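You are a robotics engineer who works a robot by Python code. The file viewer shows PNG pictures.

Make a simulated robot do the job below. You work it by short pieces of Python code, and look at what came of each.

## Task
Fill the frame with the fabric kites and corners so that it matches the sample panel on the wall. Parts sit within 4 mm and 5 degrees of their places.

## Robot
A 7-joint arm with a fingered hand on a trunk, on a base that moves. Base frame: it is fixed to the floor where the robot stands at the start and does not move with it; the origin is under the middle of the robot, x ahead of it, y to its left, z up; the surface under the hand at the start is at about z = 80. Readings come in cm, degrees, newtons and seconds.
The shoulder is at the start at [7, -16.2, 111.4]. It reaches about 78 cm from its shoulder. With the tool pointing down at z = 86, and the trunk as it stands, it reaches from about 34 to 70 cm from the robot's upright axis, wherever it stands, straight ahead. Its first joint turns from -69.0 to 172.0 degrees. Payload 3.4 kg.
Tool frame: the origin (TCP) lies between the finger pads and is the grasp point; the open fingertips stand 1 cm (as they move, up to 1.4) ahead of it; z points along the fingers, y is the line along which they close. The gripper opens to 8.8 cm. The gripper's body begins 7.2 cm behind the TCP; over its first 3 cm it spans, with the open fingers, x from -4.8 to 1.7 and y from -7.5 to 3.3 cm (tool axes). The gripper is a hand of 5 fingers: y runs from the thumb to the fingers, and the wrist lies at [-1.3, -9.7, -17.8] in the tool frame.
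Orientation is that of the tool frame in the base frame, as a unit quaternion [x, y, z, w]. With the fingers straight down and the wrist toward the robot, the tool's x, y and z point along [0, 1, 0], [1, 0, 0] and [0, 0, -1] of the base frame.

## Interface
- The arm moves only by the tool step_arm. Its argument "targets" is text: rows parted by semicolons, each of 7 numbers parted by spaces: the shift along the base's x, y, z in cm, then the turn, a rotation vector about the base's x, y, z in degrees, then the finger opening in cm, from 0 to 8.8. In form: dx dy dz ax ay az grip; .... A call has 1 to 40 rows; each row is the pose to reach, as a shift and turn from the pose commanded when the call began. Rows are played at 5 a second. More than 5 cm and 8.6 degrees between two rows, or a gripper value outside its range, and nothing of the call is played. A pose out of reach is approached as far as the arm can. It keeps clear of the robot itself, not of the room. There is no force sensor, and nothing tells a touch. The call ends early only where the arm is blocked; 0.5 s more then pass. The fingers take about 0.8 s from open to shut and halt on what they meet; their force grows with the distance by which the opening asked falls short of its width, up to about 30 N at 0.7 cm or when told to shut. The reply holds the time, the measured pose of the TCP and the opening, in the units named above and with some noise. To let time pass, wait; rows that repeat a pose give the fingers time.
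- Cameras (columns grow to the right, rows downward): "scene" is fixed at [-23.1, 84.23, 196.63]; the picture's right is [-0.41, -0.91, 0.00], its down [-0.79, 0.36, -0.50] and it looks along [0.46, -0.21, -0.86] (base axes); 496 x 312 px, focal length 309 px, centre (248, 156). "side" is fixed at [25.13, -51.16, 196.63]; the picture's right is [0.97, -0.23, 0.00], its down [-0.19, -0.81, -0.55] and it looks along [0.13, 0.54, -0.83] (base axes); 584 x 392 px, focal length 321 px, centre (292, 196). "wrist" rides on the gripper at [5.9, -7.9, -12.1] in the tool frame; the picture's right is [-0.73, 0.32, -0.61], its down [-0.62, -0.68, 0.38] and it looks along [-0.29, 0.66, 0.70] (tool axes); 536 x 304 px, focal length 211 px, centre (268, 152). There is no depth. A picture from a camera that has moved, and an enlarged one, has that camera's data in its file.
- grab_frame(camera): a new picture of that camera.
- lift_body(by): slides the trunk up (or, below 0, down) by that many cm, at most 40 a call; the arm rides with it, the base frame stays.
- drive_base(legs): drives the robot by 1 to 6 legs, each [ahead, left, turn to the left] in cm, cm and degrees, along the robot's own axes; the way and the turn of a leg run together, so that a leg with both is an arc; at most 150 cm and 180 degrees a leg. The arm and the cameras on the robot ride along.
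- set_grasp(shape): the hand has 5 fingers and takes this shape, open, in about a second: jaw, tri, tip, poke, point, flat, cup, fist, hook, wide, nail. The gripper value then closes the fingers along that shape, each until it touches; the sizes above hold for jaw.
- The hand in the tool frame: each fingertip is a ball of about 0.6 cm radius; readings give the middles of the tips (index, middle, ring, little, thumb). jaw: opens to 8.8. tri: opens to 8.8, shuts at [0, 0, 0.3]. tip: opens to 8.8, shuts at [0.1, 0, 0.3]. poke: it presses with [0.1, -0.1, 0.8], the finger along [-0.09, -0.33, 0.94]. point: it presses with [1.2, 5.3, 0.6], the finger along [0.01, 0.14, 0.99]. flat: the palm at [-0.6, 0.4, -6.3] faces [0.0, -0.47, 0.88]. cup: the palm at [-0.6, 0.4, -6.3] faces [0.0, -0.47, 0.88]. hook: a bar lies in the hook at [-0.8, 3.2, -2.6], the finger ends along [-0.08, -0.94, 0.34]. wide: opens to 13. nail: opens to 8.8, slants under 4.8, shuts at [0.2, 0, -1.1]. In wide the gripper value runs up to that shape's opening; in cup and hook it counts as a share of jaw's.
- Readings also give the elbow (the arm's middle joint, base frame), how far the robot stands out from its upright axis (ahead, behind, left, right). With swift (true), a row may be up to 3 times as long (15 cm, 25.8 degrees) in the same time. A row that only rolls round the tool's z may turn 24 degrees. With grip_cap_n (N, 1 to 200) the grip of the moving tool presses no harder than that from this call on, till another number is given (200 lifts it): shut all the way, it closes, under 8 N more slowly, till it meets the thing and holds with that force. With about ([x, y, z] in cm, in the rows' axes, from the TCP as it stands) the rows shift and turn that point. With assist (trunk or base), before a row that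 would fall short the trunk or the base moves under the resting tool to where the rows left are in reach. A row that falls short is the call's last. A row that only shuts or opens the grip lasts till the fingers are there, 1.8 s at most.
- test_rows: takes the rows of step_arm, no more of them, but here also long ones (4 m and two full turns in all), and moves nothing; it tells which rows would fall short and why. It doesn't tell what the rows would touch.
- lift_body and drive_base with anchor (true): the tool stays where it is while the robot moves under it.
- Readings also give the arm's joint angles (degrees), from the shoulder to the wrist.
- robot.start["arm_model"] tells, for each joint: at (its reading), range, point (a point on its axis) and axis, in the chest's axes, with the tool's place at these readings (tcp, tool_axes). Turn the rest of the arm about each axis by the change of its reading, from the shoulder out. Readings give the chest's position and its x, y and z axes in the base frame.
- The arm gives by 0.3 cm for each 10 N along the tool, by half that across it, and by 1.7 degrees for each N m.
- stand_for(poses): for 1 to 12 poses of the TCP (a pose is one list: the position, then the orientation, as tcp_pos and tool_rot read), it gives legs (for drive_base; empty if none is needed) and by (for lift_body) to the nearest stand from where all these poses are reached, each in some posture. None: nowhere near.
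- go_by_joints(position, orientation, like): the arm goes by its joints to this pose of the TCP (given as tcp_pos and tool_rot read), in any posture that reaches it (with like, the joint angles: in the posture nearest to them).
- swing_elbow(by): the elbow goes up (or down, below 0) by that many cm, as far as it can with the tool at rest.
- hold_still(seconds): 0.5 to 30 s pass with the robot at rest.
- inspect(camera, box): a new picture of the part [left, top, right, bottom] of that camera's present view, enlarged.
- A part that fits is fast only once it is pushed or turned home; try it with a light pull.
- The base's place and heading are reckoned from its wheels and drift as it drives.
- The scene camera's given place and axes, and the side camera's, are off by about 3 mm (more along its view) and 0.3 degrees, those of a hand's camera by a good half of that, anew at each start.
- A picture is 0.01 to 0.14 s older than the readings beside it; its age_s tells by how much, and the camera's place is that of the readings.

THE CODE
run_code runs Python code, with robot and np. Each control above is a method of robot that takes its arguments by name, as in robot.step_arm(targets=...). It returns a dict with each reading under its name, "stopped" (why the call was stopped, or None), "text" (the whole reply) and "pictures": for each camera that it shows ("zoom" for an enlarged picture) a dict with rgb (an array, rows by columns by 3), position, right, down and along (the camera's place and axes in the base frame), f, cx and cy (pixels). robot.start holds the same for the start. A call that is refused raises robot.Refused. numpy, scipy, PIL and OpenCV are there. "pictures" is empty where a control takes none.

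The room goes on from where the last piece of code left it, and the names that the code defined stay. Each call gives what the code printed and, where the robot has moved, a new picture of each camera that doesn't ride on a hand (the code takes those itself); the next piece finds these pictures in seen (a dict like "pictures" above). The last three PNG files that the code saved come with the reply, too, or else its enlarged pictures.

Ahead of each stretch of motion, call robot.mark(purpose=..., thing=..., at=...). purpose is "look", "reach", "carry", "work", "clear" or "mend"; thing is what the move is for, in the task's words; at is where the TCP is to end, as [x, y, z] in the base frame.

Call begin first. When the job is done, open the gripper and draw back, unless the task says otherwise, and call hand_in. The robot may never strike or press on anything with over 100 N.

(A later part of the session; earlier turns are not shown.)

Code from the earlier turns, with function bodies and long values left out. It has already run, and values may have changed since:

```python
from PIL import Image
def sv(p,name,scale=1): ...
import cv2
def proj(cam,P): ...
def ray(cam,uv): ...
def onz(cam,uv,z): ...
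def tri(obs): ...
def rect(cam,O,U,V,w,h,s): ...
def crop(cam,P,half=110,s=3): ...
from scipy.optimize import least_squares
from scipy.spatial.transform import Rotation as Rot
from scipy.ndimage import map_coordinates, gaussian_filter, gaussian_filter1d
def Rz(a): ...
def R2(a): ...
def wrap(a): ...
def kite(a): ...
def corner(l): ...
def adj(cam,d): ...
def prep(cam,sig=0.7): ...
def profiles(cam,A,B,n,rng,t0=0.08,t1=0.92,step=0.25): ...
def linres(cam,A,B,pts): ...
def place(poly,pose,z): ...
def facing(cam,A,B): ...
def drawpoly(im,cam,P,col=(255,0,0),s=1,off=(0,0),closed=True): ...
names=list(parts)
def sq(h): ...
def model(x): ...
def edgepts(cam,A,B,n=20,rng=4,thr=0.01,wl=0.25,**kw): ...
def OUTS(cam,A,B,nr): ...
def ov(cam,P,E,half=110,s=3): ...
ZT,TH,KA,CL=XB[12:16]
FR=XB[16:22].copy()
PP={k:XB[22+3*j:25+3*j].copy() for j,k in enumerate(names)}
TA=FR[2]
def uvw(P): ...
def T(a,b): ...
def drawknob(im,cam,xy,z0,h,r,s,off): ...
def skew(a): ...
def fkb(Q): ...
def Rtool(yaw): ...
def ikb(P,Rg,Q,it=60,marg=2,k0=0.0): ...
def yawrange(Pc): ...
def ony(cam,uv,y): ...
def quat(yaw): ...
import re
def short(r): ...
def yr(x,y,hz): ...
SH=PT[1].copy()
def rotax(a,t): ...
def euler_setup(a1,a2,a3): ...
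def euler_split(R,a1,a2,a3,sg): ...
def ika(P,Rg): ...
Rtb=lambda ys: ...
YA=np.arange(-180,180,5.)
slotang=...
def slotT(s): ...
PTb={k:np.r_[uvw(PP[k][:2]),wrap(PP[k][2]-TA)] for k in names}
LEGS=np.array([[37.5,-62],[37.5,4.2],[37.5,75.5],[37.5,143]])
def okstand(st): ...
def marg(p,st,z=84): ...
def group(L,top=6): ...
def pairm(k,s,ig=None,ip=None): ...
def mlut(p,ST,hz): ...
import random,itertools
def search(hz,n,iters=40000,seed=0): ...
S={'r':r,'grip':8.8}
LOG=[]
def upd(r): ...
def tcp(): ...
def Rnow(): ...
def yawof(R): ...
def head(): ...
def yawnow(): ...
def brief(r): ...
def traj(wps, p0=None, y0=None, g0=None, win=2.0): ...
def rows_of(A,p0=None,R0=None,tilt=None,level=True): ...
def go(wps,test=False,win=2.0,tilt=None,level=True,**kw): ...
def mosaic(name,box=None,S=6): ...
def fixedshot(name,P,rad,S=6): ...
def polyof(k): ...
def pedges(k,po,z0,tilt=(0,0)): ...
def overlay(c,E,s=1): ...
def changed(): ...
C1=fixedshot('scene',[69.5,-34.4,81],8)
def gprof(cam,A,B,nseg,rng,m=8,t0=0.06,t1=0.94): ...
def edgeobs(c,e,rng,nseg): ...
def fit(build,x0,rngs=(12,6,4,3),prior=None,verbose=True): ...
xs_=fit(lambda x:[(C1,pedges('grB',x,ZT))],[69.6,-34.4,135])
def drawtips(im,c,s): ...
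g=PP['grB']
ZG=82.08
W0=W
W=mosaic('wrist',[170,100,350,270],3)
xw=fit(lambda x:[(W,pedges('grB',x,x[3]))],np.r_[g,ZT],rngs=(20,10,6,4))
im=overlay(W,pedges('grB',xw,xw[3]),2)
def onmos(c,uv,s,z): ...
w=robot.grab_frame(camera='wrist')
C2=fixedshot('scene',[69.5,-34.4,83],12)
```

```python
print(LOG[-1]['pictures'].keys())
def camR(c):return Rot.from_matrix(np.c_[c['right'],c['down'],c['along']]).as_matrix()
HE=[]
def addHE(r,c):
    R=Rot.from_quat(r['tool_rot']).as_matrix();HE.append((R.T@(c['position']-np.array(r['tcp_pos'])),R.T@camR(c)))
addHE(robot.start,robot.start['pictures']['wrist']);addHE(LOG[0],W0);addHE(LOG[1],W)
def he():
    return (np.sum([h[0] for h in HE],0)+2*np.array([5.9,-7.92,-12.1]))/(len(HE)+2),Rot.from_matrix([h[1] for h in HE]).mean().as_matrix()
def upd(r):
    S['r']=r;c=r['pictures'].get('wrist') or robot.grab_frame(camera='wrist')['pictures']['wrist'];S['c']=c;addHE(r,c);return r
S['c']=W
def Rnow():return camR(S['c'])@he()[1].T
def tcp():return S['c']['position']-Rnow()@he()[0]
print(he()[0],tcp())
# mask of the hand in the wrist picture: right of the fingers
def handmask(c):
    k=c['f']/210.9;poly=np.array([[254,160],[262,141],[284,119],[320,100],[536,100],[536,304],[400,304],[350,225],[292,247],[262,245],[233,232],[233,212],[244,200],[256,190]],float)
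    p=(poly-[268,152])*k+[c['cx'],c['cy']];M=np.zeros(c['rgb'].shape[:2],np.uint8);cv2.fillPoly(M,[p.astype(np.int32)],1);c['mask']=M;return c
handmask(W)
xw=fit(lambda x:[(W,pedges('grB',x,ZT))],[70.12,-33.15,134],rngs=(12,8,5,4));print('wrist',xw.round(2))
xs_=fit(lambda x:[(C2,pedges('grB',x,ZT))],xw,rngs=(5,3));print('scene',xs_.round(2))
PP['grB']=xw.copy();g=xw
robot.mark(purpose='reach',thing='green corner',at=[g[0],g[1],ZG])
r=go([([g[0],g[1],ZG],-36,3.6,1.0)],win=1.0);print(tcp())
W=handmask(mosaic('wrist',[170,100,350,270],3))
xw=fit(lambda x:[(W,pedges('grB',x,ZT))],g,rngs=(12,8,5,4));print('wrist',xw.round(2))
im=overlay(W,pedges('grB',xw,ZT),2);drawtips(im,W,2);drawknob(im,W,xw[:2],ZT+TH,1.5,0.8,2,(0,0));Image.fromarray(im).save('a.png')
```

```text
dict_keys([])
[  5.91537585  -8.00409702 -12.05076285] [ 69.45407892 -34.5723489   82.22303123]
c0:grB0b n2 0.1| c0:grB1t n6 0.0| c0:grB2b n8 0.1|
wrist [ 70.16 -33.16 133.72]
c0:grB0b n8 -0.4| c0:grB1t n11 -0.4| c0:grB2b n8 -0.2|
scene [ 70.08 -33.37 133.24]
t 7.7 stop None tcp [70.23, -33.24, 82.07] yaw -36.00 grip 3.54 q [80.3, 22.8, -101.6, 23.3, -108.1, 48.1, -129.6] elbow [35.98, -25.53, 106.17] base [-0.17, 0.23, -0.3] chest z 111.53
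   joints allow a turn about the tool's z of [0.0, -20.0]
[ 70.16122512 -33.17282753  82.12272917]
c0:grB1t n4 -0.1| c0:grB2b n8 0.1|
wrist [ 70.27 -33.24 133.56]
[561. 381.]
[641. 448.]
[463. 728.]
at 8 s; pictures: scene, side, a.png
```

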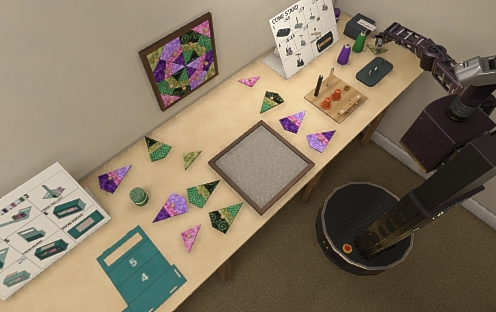

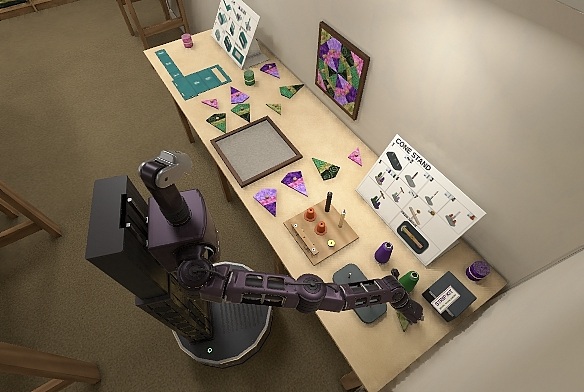

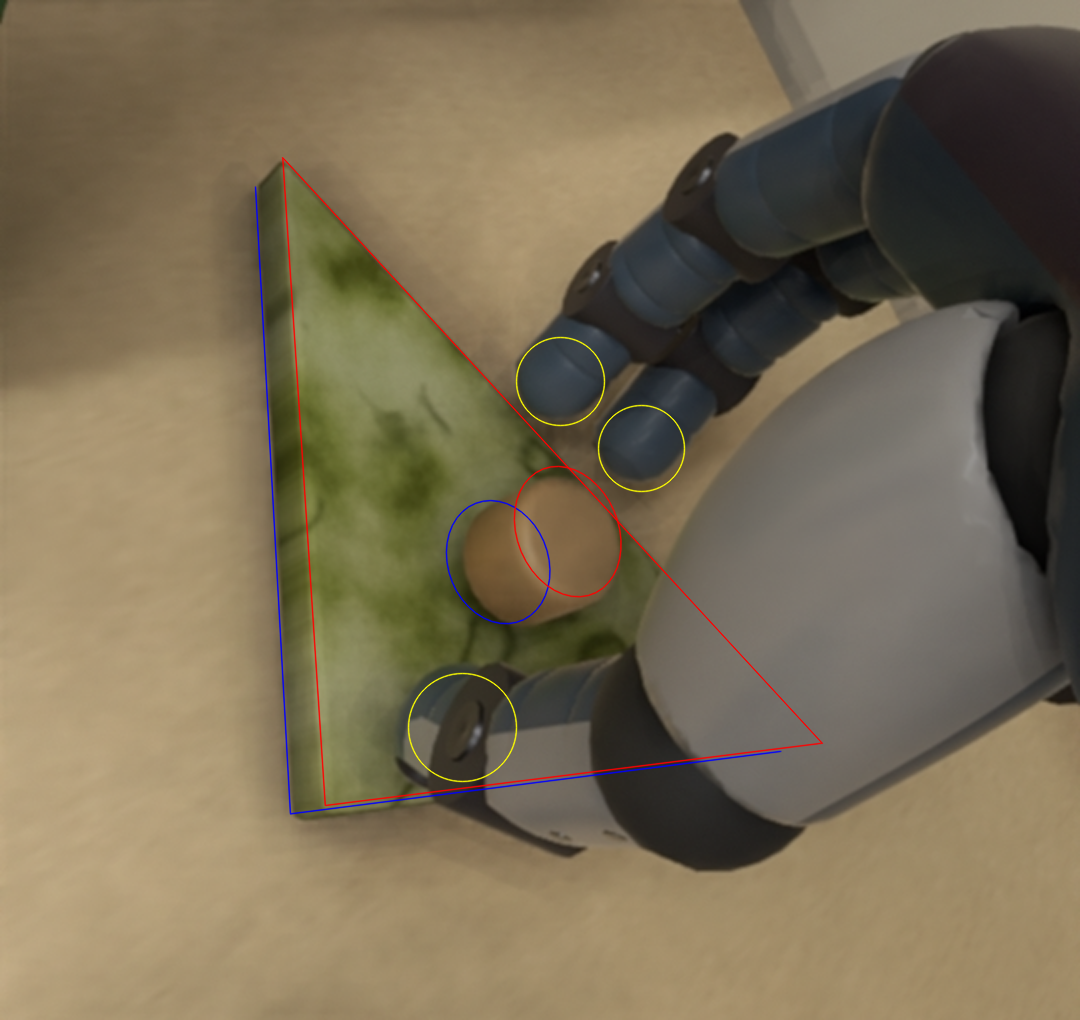

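```python
def grip(g,**kw):
    r=upd(robot.step_arm(targets=f'0 0 0 0 0 0 {g}',**kw));S['grip']=g;brief(r);print(r['fingertips']);LOG.append(r);return r
r=grip(0,grip_cap_n=10)
W=handmask(mosaic('wrist',[170,100,350,270],3))
im=overlay(W,pedges('grB',xw,ZT),2);drawtips(im,W,2);Image.fromarray(im).save('a.png')
```

```text
t 9.8 stop None tcp [70.23, -33.17, 82.1] yaw -36.00 grip 0.7 q [80.2, 22.2, -101.4, 22.1, -107.8, 47.9, -130.4] elbow [36.15, -25.23, 105.87] base [-0.17, 0.23, -0.3] chest z 111.53
   joints allow a turn about the tool's z of [0.0, -20.0]
[[0.82, 0.91, 0.4], [-0.72, 1.03, 0.33], [-2.15, -0.58, -5.07], [-2.95, -0.62, -5.43], [0.06, -1.12, 0.35]]
[509. 459.]
[603. 520.]
[496. 627.]
at 10 s; pictures: scene, side, a.png
```

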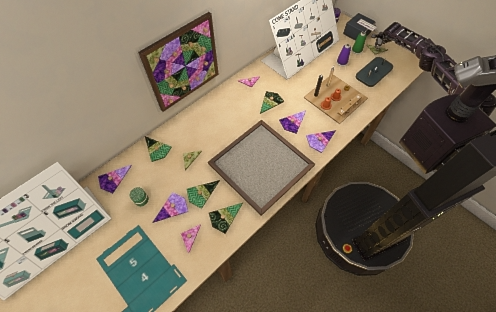

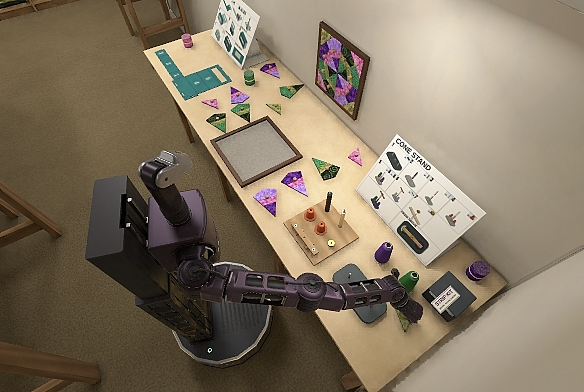

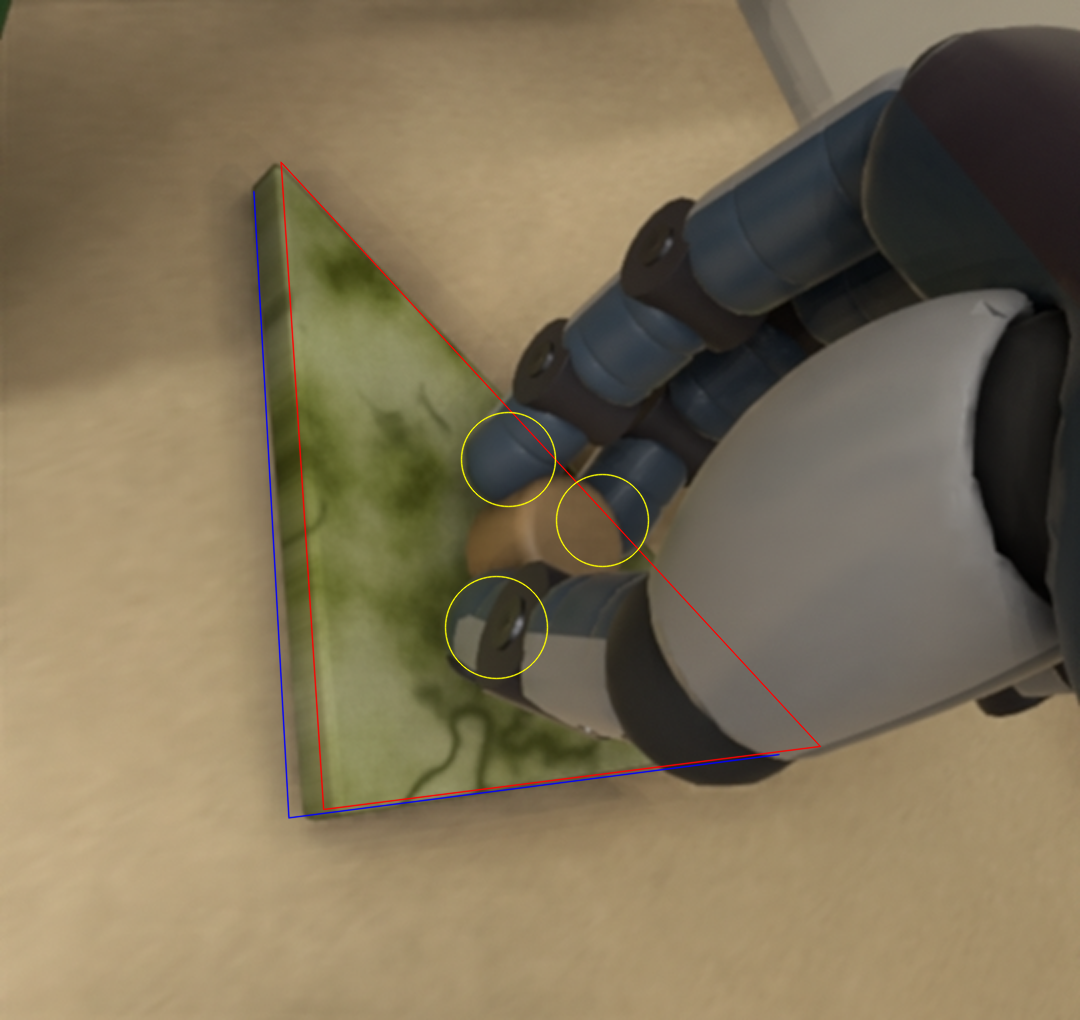

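```python
def chest():
    r=S['r'];ax=np.array(r['chest axes']);return np.array(r['chest position']),np.degrees(np.arctan2(ax[0,1]-ax[1,0],ax[0,0]+ax[1,1]))
def sim(st,seq):
    cp,ch=chest();p0=tcp();y0=yawnow();rows=[]
    for p,z,y in seq:
        pb=R2(-st[2])@(np.asarray(p[:2])-np.asarray(st[:2]));P=np.r_[R2(ch)@pb+cp[:2],z-st[3]+cp[2]]
        rows.append((P-p0,y-st[2]+ch-y0))
    out=[];idx=[];prev=0
    for i,(d,a) in enumerate(rows):
        if i and abs(a-rows[i-1][1])>100:out.append(((d+rows[i-1][0])/2,(a+rows[i-1][1])/2));idx.append(i-.5)
        out.append((d,a));idx.append(i)
    r=robot.test_rows(targets=';'.join('%.2f %.2f %.2f 0 0 %.1f 0'%(*d,a) for d,a in out))
    n,w=short(r);return 'ok' if n is None else (idx[n-1],w,re.search(r'short by[^;]*',r['text']).group(0))
def cyc(k,s,y):
    d=wrap(slotang[s]-PTb[k][2]);return [(PTb[k],87,y),(PTb[k],82,y),(PTb[k],87,y),(slotT(s),87,y+d),(slotT(s),82.8,y+d),(slotT(s),87,y+d)]
def mm(st,k,s,ys=None):
    d=wrap(slotang[s]-PTb[k][2]);a=marg(PTb[k],st);b=np.roll(marg(slotT(s),st),-int(round(d/5)));m=np.minimum(a,b)
    sh=np.array(st[:2])+R2(st[2])@SH[:2];di=np.degrees(np.arctan2(*(PTb[k][:2]-sh)[::-1]));di2=np.degrees(np.arctan2(*(slotT(s)-sh)[::-1]))
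    ok=(YA-di>-120)&(YA-di<75)&(YA+d-di2>-120)&(YA+d-di2<75);m=np.where(ok,m,-60);return int(m.max()),int(YA[m.argmax()])
res_=[]
for st in itertools.product(range(-8,7,2),range(24,48,3),range(-10,41,10),(115,118,121)):
    if not okstand(st):continue
    L=[mm(st,*a) for a in(('P1a','NNW'),('G1a','NNE'),('P2a','ESE'))];mb=marg(slotT('BR'),st)[YA==55][0]
    res_.append((min(min(l[0] for l in L),mb),st,L,int(mb)))
res_.sort(key=lambda t:-t[0])
for m,st,L,mb in res_[:10]:
    pre=[(slotT('BR')+[5,-8],100,10),(slotT('BR'),87,54.5),(slotT('BR'),82.8,54.5),(slotT('BR'),87,54.5)]
    print(st,L,mb,sim(st,pre+cyc('P1a','NNW',L[0][1])+cyc('G1a','NNE',L[1][1])+cyc('P2a','ESE',L[2][1])))
```

```text
(2, 36, 0, 121) [(17, 40), (11, -15), (10, -85)] 15 ok
(6, 39, -10, 121) [(12, 40), (15, -15), (10, -85)] 13 (0, 'joint 4 at its end (1 is at the shoulder)', 'short by 0.7 cm and 1.0 degrees')
(6, 42, -10, 121) [(12, 30), (12, -20), (10, -90)] 14 ok
(-2, 30, 20, 121) [(17, 35), (17, -15), (9, -80)] 13 (0, 'joint 4 at its end (1 is at the shoulder)', 'short by 1.0 cm and 1.0 degrees')
(-2, 33, 20, 121) [(16, 25), (16, -15), (9, -85)] 13 (0, 'joint 4 at its end (1 is at the shoulder)', 'short by 0.9 cm and 1.0 degrees')
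(-2, 36, 20, 121) [(17, 15), (13, -20), (9, -90)] 14 (0, 'joint 4 at its end (1 is at the shoulder)', 'short by 0.4 cm and 0.0 degrees')
(-2, 39, 20, 121) [(14, 10), (10, -20), (9, -95)] 15 (5, 'joint 3, 5 at its end (1 is at the shoulder)', 'short by 1.1 cm and 0.0 degrees')
(0, 30, 10, 121) [(20, 45), (16, -10), (9, -80)] 15 (0, 'joint 4 at its end (1 is at the shoulder)', 'short by 0.6 cm and 1.0 degrees')
(0, 36, 10, 121) [(22, 35), (13, -15), (9, -85)] 14 (1, 'joint 4 at its end (1 is at the shoulder)', 'short by 16.2 cm and 44.0 degrees')
(0, 39, 10, 121) [(18, 20), (11, -20), (9, -90)] 15 (5, 'joint 3, 5 at its end (1 is at the shoulder)', 'short by 1.3 cm and 0.0 degrees')
at 10 s; pictures: scene, side
```

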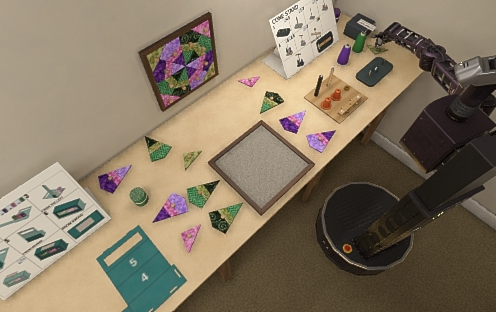

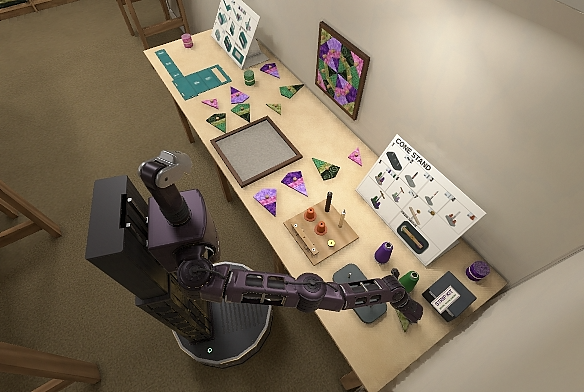

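```python
O={'d':np.zeros(2),'a':0.0,'z':0.0}   # odom = FRc + d + R(a)(world-FRc)
def w2o(p,O_=None):
    o=O_ or O;return FR[:2]+o['d']+R2(o['a'])@(np.asarray(p[:2])-FR[:2])
def o2w(p):return FR[:2]+R2(-O['a'])@(np.asarray(p[:2])-FR[:2]-O['d'])
def t2o(p):return w2o(R2(TA)@np.asarray(p[:2],float))
def ty(y):return y+TA+O['a']
def standnow():
    cp,ch=chest();return np.r_[uvw(o2w(cp)),ch-O['a']-TA,cp[2]]
def legto(st,frm=None):
    s=standnow() if frm is None else frm;d=R2(-s[2])@(np.array(st[:2])-s[:2]);th=st[2]-s[2];h=np.radians(th)/2
    al=R2(-th/2)@d/(np.sinc(h/np.pi));pts=np.array([s[:2]+R2(s[2]+th*f/2)@al*f*np.sinc(h*f/np.pi) for f in np.linspace(0,1,30)])
    print('leg',al.round(1),round(th,1),'min dist to table legs',np.linalg.norm(pts[:,None]-LEGS[None],axis=2).min().round(1),'max u',pts[:,0].max().round(1))
    return [round(float(al[0]),2),round(float(al[1]),2),round(float(th),2)]
for st in[(1,35,3,120),(2,36,0,120),(0,35,5,120),(1,37,2,120),(2,34,3,120),(1,36,2,120.5)]:
    pre=[(np.array(st[:2])+R2(st[2])@[45,-6],102,st[2]+30),(slotT('BR'),87,54.5),(slotT('BR'),82.8,54.5),(slotT('BR'),87,54.5)]
    print(st,sim(st,pre+cyc('P1a','NNW',40)+cyc('G1a','NNE',-15)+cyc('P2a','ESE',-87)))
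print(standnow());legto((1,36,2))
p=tcp()
wp=[(p+[0,0,2.5],-36,0,1.3),([65,-31,92.5],-28,0,3.5),([45,-6,93],30,0,4.2)]
print(go(wp,test=True).round(1))
```

```text
(1, 35, 3, 120) ok
(2, 36, 0, 120) ok
(0, 35, 5, 120) ok
(1, 37, 2, 120) ok
(2, 34, 3, 120) ok
(1, 36, 2, 120.5) ok
[ 9.04744108e-02 -7.42588782e-02 -1.93950902e+01  1.11530000e+02]
leg [-4.6 36. ] 21.4 min dist to table legs 36.2 max u 2.3
15 rows: every row is in reach
[[ 70.2 -33.2  82.5 -36.1   0. ]
 [ 70.2 -33.2  83.3 -36.    0. ]
 [ 69.8 -33.   84.9 -35.3   0. ]
 [ 68.5 -32.5  87.2 -33.4   0. ]
 [ 66.7 -31.7  89.9 -30.6   0. ]
 [ 64.7 -30.3  91.8 -26.5   0. ]
 [ 62.4 -27.7  92.6 -20.4   0. ]
 [ 59.9 -24.6  92.6 -13.2   0. ]
 [ 57.4 -21.5  92.7  -5.9   0. ]
 [ 54.9 -18.4  92.8   1.3   0. ]
 [ 52.4 -15.2  92.8   8.6   0. ]
 [ 49.9 -12.1  92.9  15.8   0. ]
 [ 47.4  -9.   92.9  23.1   0. ]
 [ 45.6  -6.8  93.   28.2   0. ]
 [ 45.   -6.   93.   30.    0. ]]
at 10 s; pictures: scene, side
```

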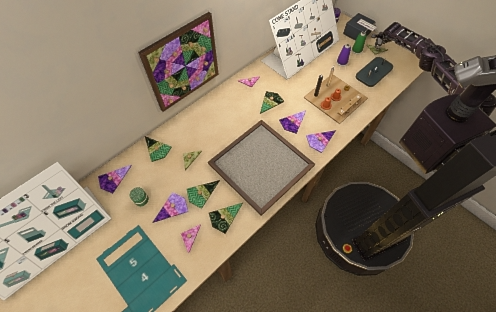

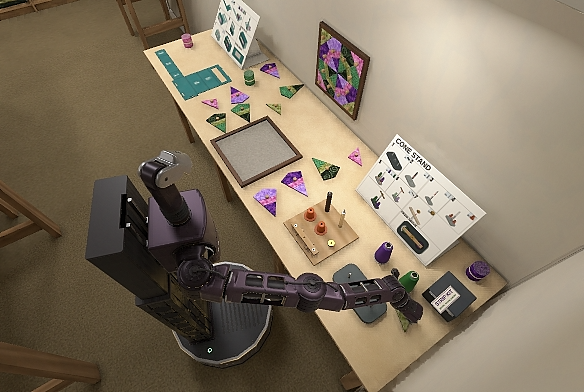

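```python
def slotW(s):
    return R2(TA)@slotT(s)
robot.mark(purpose='carry',thing='green corner',at=np.r_[slotW('BR'),82.9].round(1).tolist())
wp=[(p+[0,0,2.5],-36,0,1.3),([64,-32.3,92.5],-28,0,3.5),([45,-6,93],30,0,4.2)]
r=go(wp)
W=mosaic('wrist',[170,100,350,270],3);Image.fromarray(W['rgb']).save('a.png');print(r['fingertips'])
if r['grip_width']>0.4 and not r['stopped']:
    r=upd(robot.lift_body(by=9));brief(r)
    r=upd(robot.drive_base(legs=[legto((1,36,2))]));brief(r);print(standnow(),r['fingertips'])
    W=mosaic('wrist',None,2);Image.fromarray(W['rgb']).save('b.png')
```

```text
t 13.9 stop None tcp [45.0, -5.84, 93.02] yaw 30.10 grip 0.67 q [102.0, 46.0, -105.9, 127.6, -120.6, 58.4, -117.5] elbow [30.34, -36.27, 115.76] base [-0.17, 0.23, -0.3] chest z 111.57
   joints allow a turn about the tool's z of [140.0, -30.0]
[[0.69, 0.87, 0.47], [-0.79, 1.11, 0.28], [-2.06, -0.39, -5.49], [-3.12, -0.54, -5.88], [0.03, -1.03, 0.26]]
t 15.7 stop None tcp [44.99, -5.89, 101.93] yaw 30.10 grip 0.68 q [102.3, 45.9, -106.1, 127.7, -120.5, 58.2, -117.3] elbow [30.09, -36.43, 124.8] base [-0.17, 0.23, -0.3] chest z 120.45
leg [-4.6 36.2] 21.4 min dist to table legs 36.2 max u 2.3
t 18.2 stop None tcp [32.74, 46.77, 101.98] yaw 51.57 grip 0.69 q [102.3, 46.1, -106.1, 127.7, -120.4, 58.1, -117.4] elbow [29.9, 12.9, 124.65] base [-11.13, 36.2, 21.3] chest z 120.53
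[  1.21327466  37.2934574    2.02540992 120.53      ] [[0.72, 0.78, 0.23], [-0.79, 1.04, 0.29], [-2.06, -0.39, -5.49], [-3.12, -0.54, -5.88], [-0.17, -1.0, 0.37]]
at 18 s; pictures: scene, side, a.png, b.png
```

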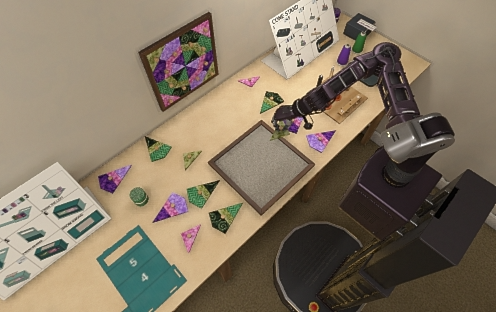

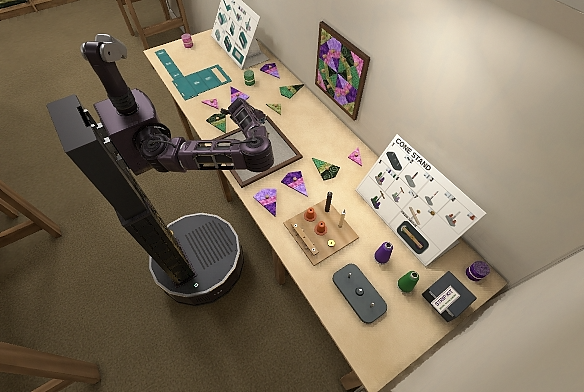

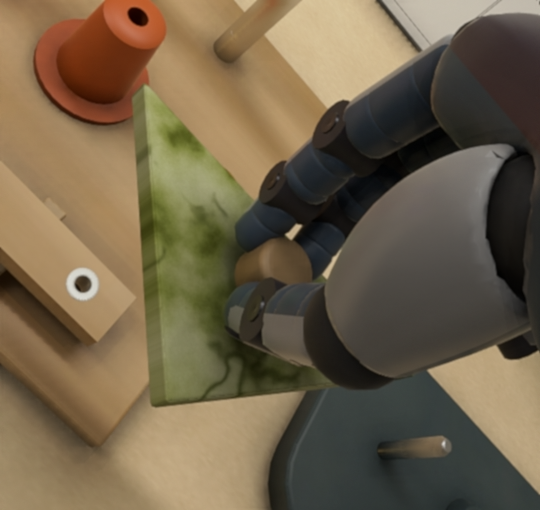

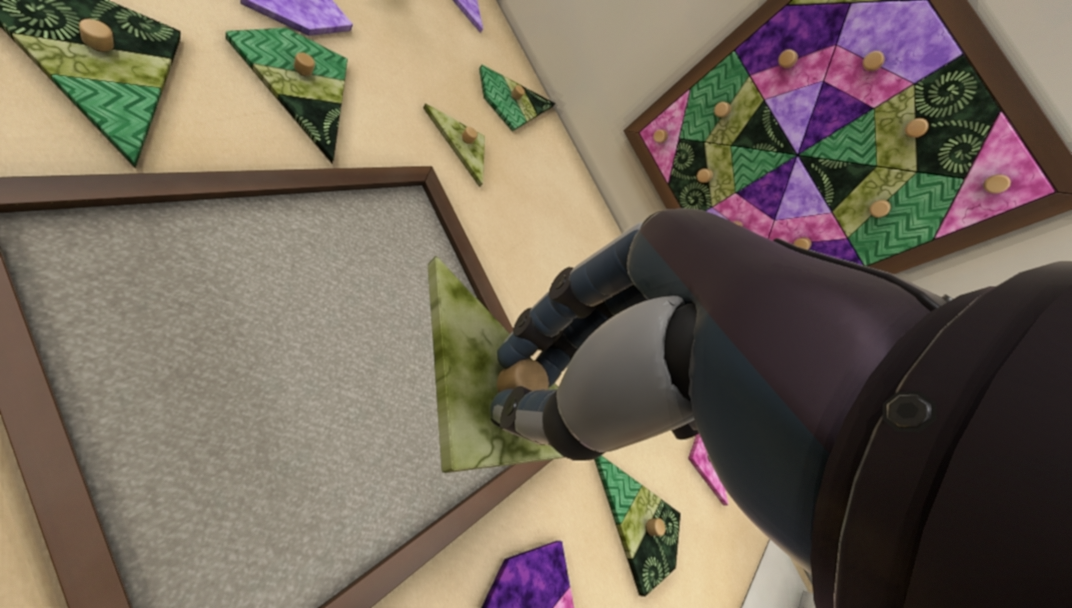

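```python
HM_closed=np.array([[246,178],[254,156],[274,135],[290,130],[318,108],[335,101],[385,117],[450,130],[536,128],[536,304],[402,304],[372,272],[347,224],[330,220],[295,234],[276,229],[262,219],[243,211],[243,196]],float)
HM_open=np.array([[254,160],[262,141],[284,119],[320,106],[335,101],[385,117],[450,130],[536,128],[536,304],[402,304],[372,272],[347,224],[292,247],[262,245],[233,232],[233,212],[244,208],[268,205],[272,184]],float)
def handmask(c,closed=None,extra=()):
    closed=S['grip']<1 if closed is None else closed
    k=c['f']/210.9;p=((HM_closed if closed else HM_open)-[268,152])*k+[c['cx'],c['cy']];M=np.zeros(c['rgb'].shape[:2],np.uint8);cv2.fillPoly(M,[p.astype(np.int32)],1)
    for P in extra:cv2.fillConvexPoly(M,cv2.convexHull(P.astype(np.int32)),1)
    c=dict(c);prep(c);c['mask']=cv2.dilate(M,np.ones((int(2*k)+1,)*2,np.uint8));return c
def o2wcam(c):
    c=dict(c);c['position']=np.r_[o2w(c['position']),c['position'][2]-O['z']]
    for n in('right','down','along'):c[n]=Rz(-O['a'])@c[n]
    return c
ZF=ZT+FR[5]-0.85;ZR=ZT+FR[5];HIN,HOUT=FR[3],FR[4]
def fedges(split=4):
    E=[]
    top=place(sq(HOUT),FR[:3],ZR);bot=place(sq(HOUT),FR[:3],ZT);ti=place(sq(HIN)[::-1],FR[:3],ZR);bi=place(sq(HIN)[::-1],FR[:3],ZF)
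    for nm,t,b in(('fo',top,bot),('fi',ti,bi)):
        for i in range(4):
            j=(i+1)%4
            for s in range(split):
                a,a2=s/split,(s+1)/split;E.append((nm,t[i]+(t[j]-t[i])*a,t[i]+(t[j]-t[i])*a2,b[i]+(b[j]-b[i])*a,b[i]+(b[j]-b[i])*a2))
    return E
ONTABLE=[k for k in names if k!='grB'];PLACED={}
def worldE(tab=True):
    E=fedges()
    if tab:
        for k in ONTABLE:E+=pedges(k,PP[k],ZT)
    return E
def heldE(k,h,c):
    # h: x,y (odom-like tool-level frame), yaw, z bottom, tilt x, tilt y, all relative to the levelled tool frame
    Rt=camR(c)@he()[1].T;p=c['position']-Rt@he()[0];R=Rt@Rtool(0).T
    return [(e[0],)+tuple(p+R@v for v in e[1:]) for e in pedges(k,h[:3],h[3],h[4:6])]
def heldpoly(k,h,c):
    return proj(c,np.array([e[i] for e in heldE(k,h,c) for i in(1,3)]))
H={}
def fitheld(k,W,h0,rngs=(10,6,4,3),verbose=True,tp=1.0):
    c=handmask(W)
    return fit(lambda x:[(c,heldE(k,x,c))],h0,rngs=rngs,prior=lambda x:np.r_[(x[:2]-h0[:2])/0.15,(x[3]-h0[3])/0.1,(x[4:6]-h0[4:6])/tp]*0.7,verbose=verbose)
def locate(W,extra=(),rngs=(30,20,12,6,4,3),tab=True,verbose=False,E=None,pri=(3,3,.3,.3,.3,3)):
    c=o2wcam(handmask(W,extra=extra));E=worldE(tab) if E is None else E
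    d=fit(lambda x:[(adj(c,x),E)],np.zeros(6),rngs=rngs,prior=lambda x:x/np.array(pri),verbose=verbose)
    return adj(c,d),d
def tcpof(c):
    R=camR(c)@he()[1].T;return c['position']-R@he()[0],R
def setO(cw,W):
    pw,Rw=tcpof(cw);po,Ro=tcpof(W);O['a']=wrap(yawof(Ro)-yawof(Rw));O['d']=po[:2]-FR[:2]-R2(O['a'])@(pw[:2]-FR[:2]);print('O',O['d'].round(2),round(O['a'],2),'dz',round(po[2]-pw[2],2))
h0=np.array([0,0,133.7+36+1.3,ZT-82.12,0,0])
H['grB']=fitheld('grB',W,h0);print(H['grB'].round(2))
cw,d=locate(W,[heldpoly('grB',H['grB'],W)],verbose=True);print(d.round(2))
Image.fromarray(overlay(cw,worldE()+heldE('grB',H['grB'],cw),1.6)).save('a.png')
```

```text
c0:grB0b n4 -0.0| c0:grB1t n3 0.1| c0:grB2b n8 0.2|
[ 1.300e-01 -1.400e-01  1.702e+02 -1.990e+00 -1.100e-01  2.900e-01]
c0:fo0t n8 0.3| c0:fo1t n8 0.1| c0:fo2t n8 -0.0| c0:fo3t n5 -0.0| c0:fo6t n7 0.4| c0:fo9t n4 0.0| c0:fo10t n8 0.0| c0:fo11t n5 0.2| c0:fo14t n8 0.3| c0:fo15t n8 0.3| c0:fi17b n7 0.5| c0:fi18b n7 0.5| c0:fi21b n7 0.8| c0:fi22b n7 1.3| c0:fi23b n3 1.5| c0:fi24b n6 0.8| c0:fi25b n7 0.5| c0:fi26b n7 0.8| c0:fi27b n7 0.7| c0:fi28b n7 0.5| c0:fi29b n4 0.7| c0:P2a36t n4 0.6| c0:P2a37b n5 -1.0| c0:P2a38b n3 0.5| c0:G1a40b n12 0.5| c0:G1a41t n5 0.5| c0:G1a42t n5 0.2| c0:G1a43t n11 0.3| c0:G2a44t n13 0.0| c0:G2a45b n5 0.2| c0:G2a46b n5 0.2| c0:G2a47b n13 -0.0| c0:P2b48t n5 -0.2| c0:P2b51b n4 -0.0| c0:P1b53b n4 -0.0| c0:P1b54b n5 -0.0| c0:P1b55t n2 -0.4| c0:G2b56t n13 0.0| c0:G2b57t n5 0.3| c0:G2b58t n5 0.5| c0:G2b59b n13 -0.0| c0:G1b60b n13 -0.2| c0:G1b61t n3 0.5| c0:G1b63b n11 -0.2| c0:pkA64b n2 0.4| c0:grA67t n8 -0.2| c0:grA68b n11 0.2| c0:grA69t n8 -0.2|
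[-0.08 -0.83  0.2   0.12  0.09 -0.32]
at 18 s; pictures: a.png
```

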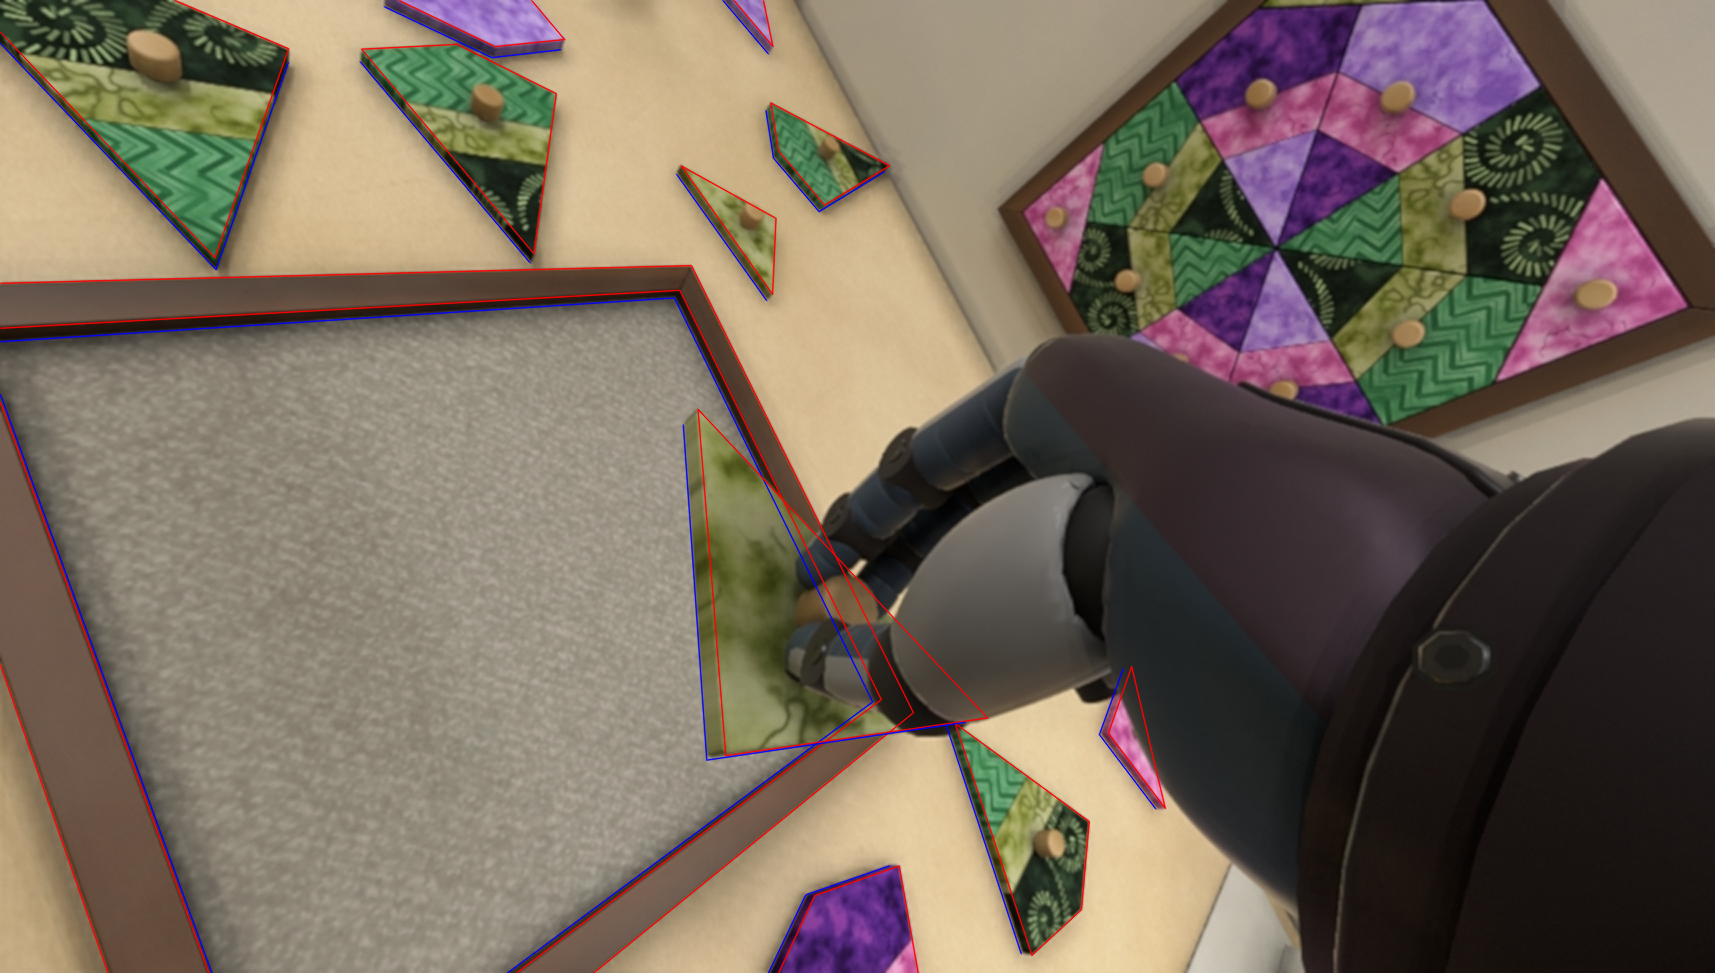

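```python
np.set_printoptions(suppress=True,linewidth=200)
setO(cw,W)
def slotpose(s):
    a=slotang[s];r=-(0.24+kite(KA)[0,0]) if len(s)==3 else (HIN-0.14)*np.sqrt(2)-corner(CL)[0,0]
    return np.r_[FR[:2]+r*np.array([np.cos(np.radians(a+TA)),np.sin(np.radians(a+TA))]),a+TA]
def tcpfor(k,po,zb,ynear):
    h=H[k];y=po[2]+O['a']-h[2];y=ynear+wrap(y-ynear)
    return np.r_[w2o(po[:2])-R2(y)@h[:2],zb+O['z']-h[3]],y
O['z']=-0.1
P,y=tcpfor('grB',slotpose('BR'),ZR+0.4,ty(54));print(P,y)
r=go([(P+[0,0,4.5],y,0,4.0),(P,y,0,1.6)])
def look(k,s,S_=3,box=[0,0,400,304]):
    W=mosaic('wrist',box,S_);H[k]=fitheld(k,W,H[k]);print('held',H[k].round(2))
    cw,d=locate(W,[heldpoly(k,H[k],W)],rngs=(15,10,6,4,3),pri=(.5,.5,.3,.2,.2,.5));print('d',d.round(2));return W,cw
def heldworld(k,cw):
    p,R=tcpof(cw);Rl=R@Rtool(0).T;h=H[k];c=p+Rl@np.r_[h[:2],h[3]];Rp=Rl@Rot.from_rotvec(np.radians([h[4],h[5],0])).as_matrix()@Rz(h[2])
    return c,np.degrees(np.arctan2(Rp[1,0],Rp[0,0])),np.degrees(Rp[:2,2])
W,cw=look('grB','BR')
print(heldworld('grB',cw),slotpose('BR'))
Image.fromarray(overlay(cw,worldE()+heldE('grB',H['grB'],cw),1.3)).save('a.png')
```

```text
O [0.05 0.86] 0.32 dz -0.19
[25.22004655 39.60049819 84.02851517] 74.50851797979985
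t 20.3 stop None tcp [25.12, 39.45, 84.02] yaw 74.37 grip 0.54 q [73.3, 58.1, -115.9, 129.4, -153.1, 36.5, -133.6] elbow [26.1, 6.41, 113.55] base [-11.14, 36.21, 21.3] chest z 120.33
   joints allow a turn about the tool's z of [20.0, -20.0]
c0:grB0b n4 -0.0| c0:grB1t n3 -0.3| c0:grB2b n8 -0.1|
held [  0.11  -0.08 169.36  -1.94   0.08  -0.05]
d [ 0.1  -0.08  0.01 -0.12  0.24 -0.03]
(array([25.1771512 , 38.86989362, 82.20401932]), np.float64(-116.59322788944762), array([ 0.25087684, -0.15148391])) [  25.25906455   38.8656161  -115.60490977]
at 20 s; pictures: scene, side, a.png
```

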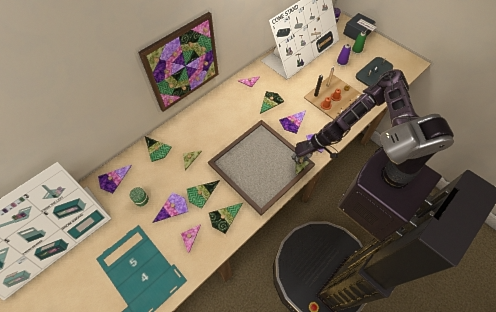

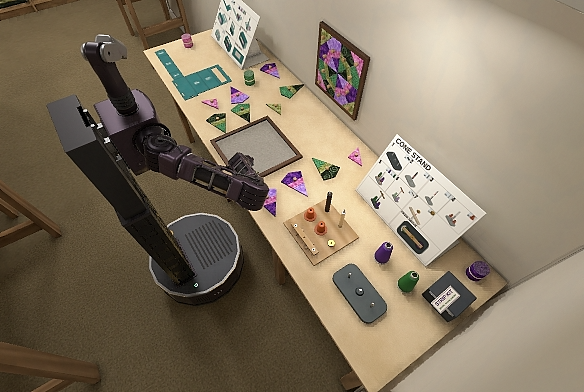

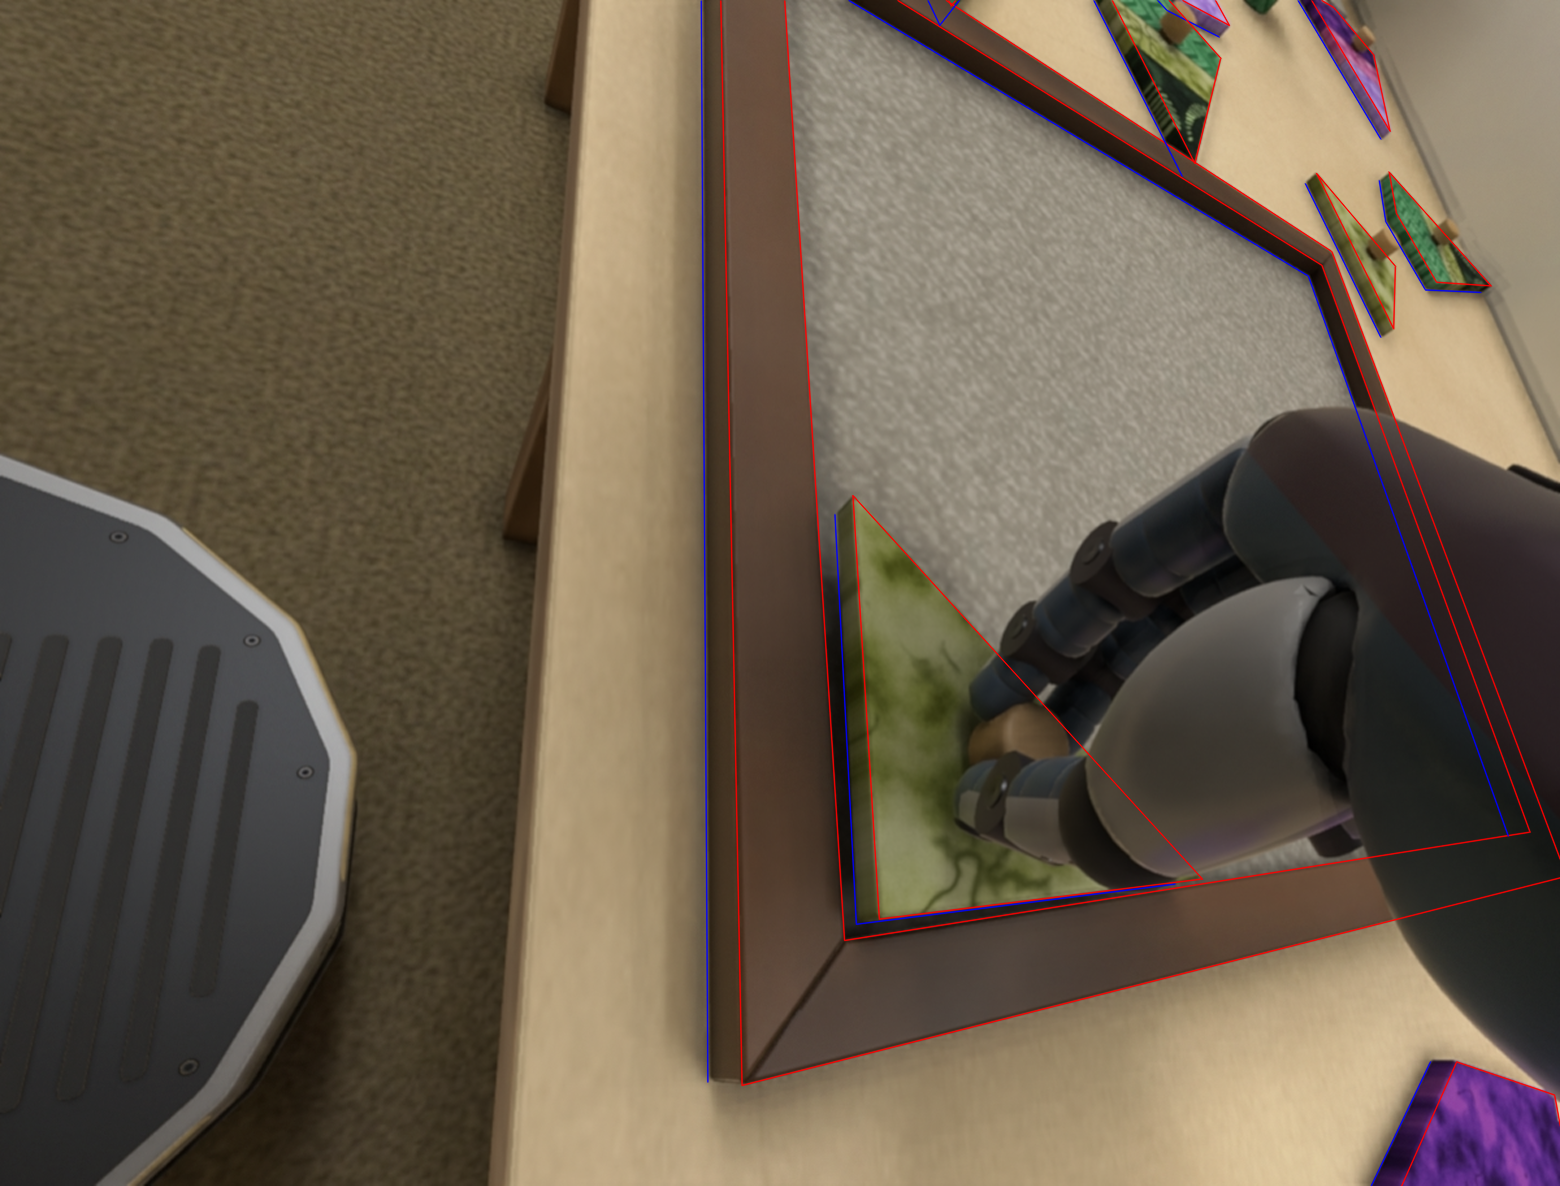

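```python
print(S['r']['fingertips'])
def fixedcheck(k,cw,cams=('scene',),save='b.png'):
    c,a,t=heldworld(k,cw);ims=[]
    for n in cams:
        C=fixedshot(n,c,9 if k[0] in'PG' else 7)
        x=fit(lambda x:[(C,pedges(k,x,c[2]))],np.r_[c[:2],a],rngs=(4,3,2));print(n,'minus wrist',(x-np.r_[c[:2],a]).round(2))
        ims.append(overlay(C,pedges(k,np.r_[c[:2],a],c[2])+fedges(1),3))
    h=max(i.shape[0] for i in ims);Image.fromarray(np.hstack([cv2.copyMakeBorder(i,0,h-i.shape[0],0,0,0) for i in ims])).save(save)
fixedcheck('grB',cw)
```

```text
[[0.72, 0.78, 0.23], [-0.79, 1.04, 0.29], [-2.06, -0.39, -5.49], [-3.12, -0.54, -5.88], [-0.06, -1.13, 0.34]]
c0:grB0t n6 -0.2| c0:grB1b n11 -0.3| c0:grB2b n8 -0.1|
scene minus wrist [-0.03  0.14 -0.67]
at 20 s; pictures: b.png
```

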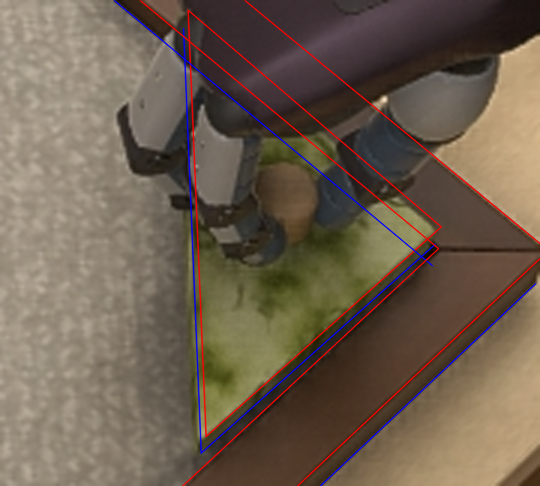

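```python
def lower(k,po,cw,extra=0.03,bias=(0,0)):
    c,a,t=heldworld(k,cw);da=wrap(po[2]-a);p,y=tcp(),yawnow();off=R2(y)@H[k][:2]
    dxy=R2(O['a'])@(po[:2]+np.array(bias)-c[:2])+off-R2(da)@off;dz=ZF-extra-c[2];print('corr',dxy.round(2),round(da,2),round(dz,2))
    free=max(0,c[2]-ZR-0.2)
    A=[np.r_[p[:2]+dxy,p[2]-free*0.7,y+da,0],np.r_[p[:2]+dxy,p[2]-free-0.15,y+da,0]]
    for f in(0.4,0.8,1.0):A.append(np.r_[p[:2]+dxy,A[1][2]+(p[2]+dz-A[1][2])*f,y+da,0])
    r=upd(robot.step_arm(targets=rows_of(np.array(A),level=False)));brief(r);LOG.append(r);print('moved',(tcp()-p).round(2),round(yawnow()-y,2));return r
r=lower('grB',slotpose('BR'),cw,bias=(0,-0.03))
W,cw=look('grB','BR',box=[130,0,400,304])
print(heldworld('grB',cw),slotpose('BR'),ZF)
Image.fromarray(np.hstack([W['rgb'],overlay(cw,worldE()+heldE('grB',H['grB'],cw),1)])).save('a.png')
```

```text
corr [ 0.08 -0.04] 0.99 -1.34
t 21.6 stop None tcp [25.06, 39.57, 82.93] yaw 75.41 grip 0.55 q [71.7, 57.2, -116.1, 127.2, -154.2, 34.6, -134.3] elbow [26.23, 6.97, 113.24] base [-11.14, 36.21, 21.3] chest z 120.34
   joints allow a turn about the tool's z of [20.0, -20.0]
moved [ 0.04 -0.   -1.05] 0.97
c0:grB0b n4 -0.1| c0:grB1t n3 -0.2| c0:grB2b n8 0.0|
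held [  0.11  -0.06 169.52  -1.91   0.09  -0.07]
d [ 0.03 -0.03 -0.1  -0.09  0.22 -0.02]
(array([25.12419553, 38.92708587, 81.0694128 ]), np.float64(-115.45008559801278), array([ 0.23411148, -0.23198455])) [  25.25906455   38.8656161  -115.60490977] 80.89011805343755
at 22 s; pictures: scene, side, a.png
```

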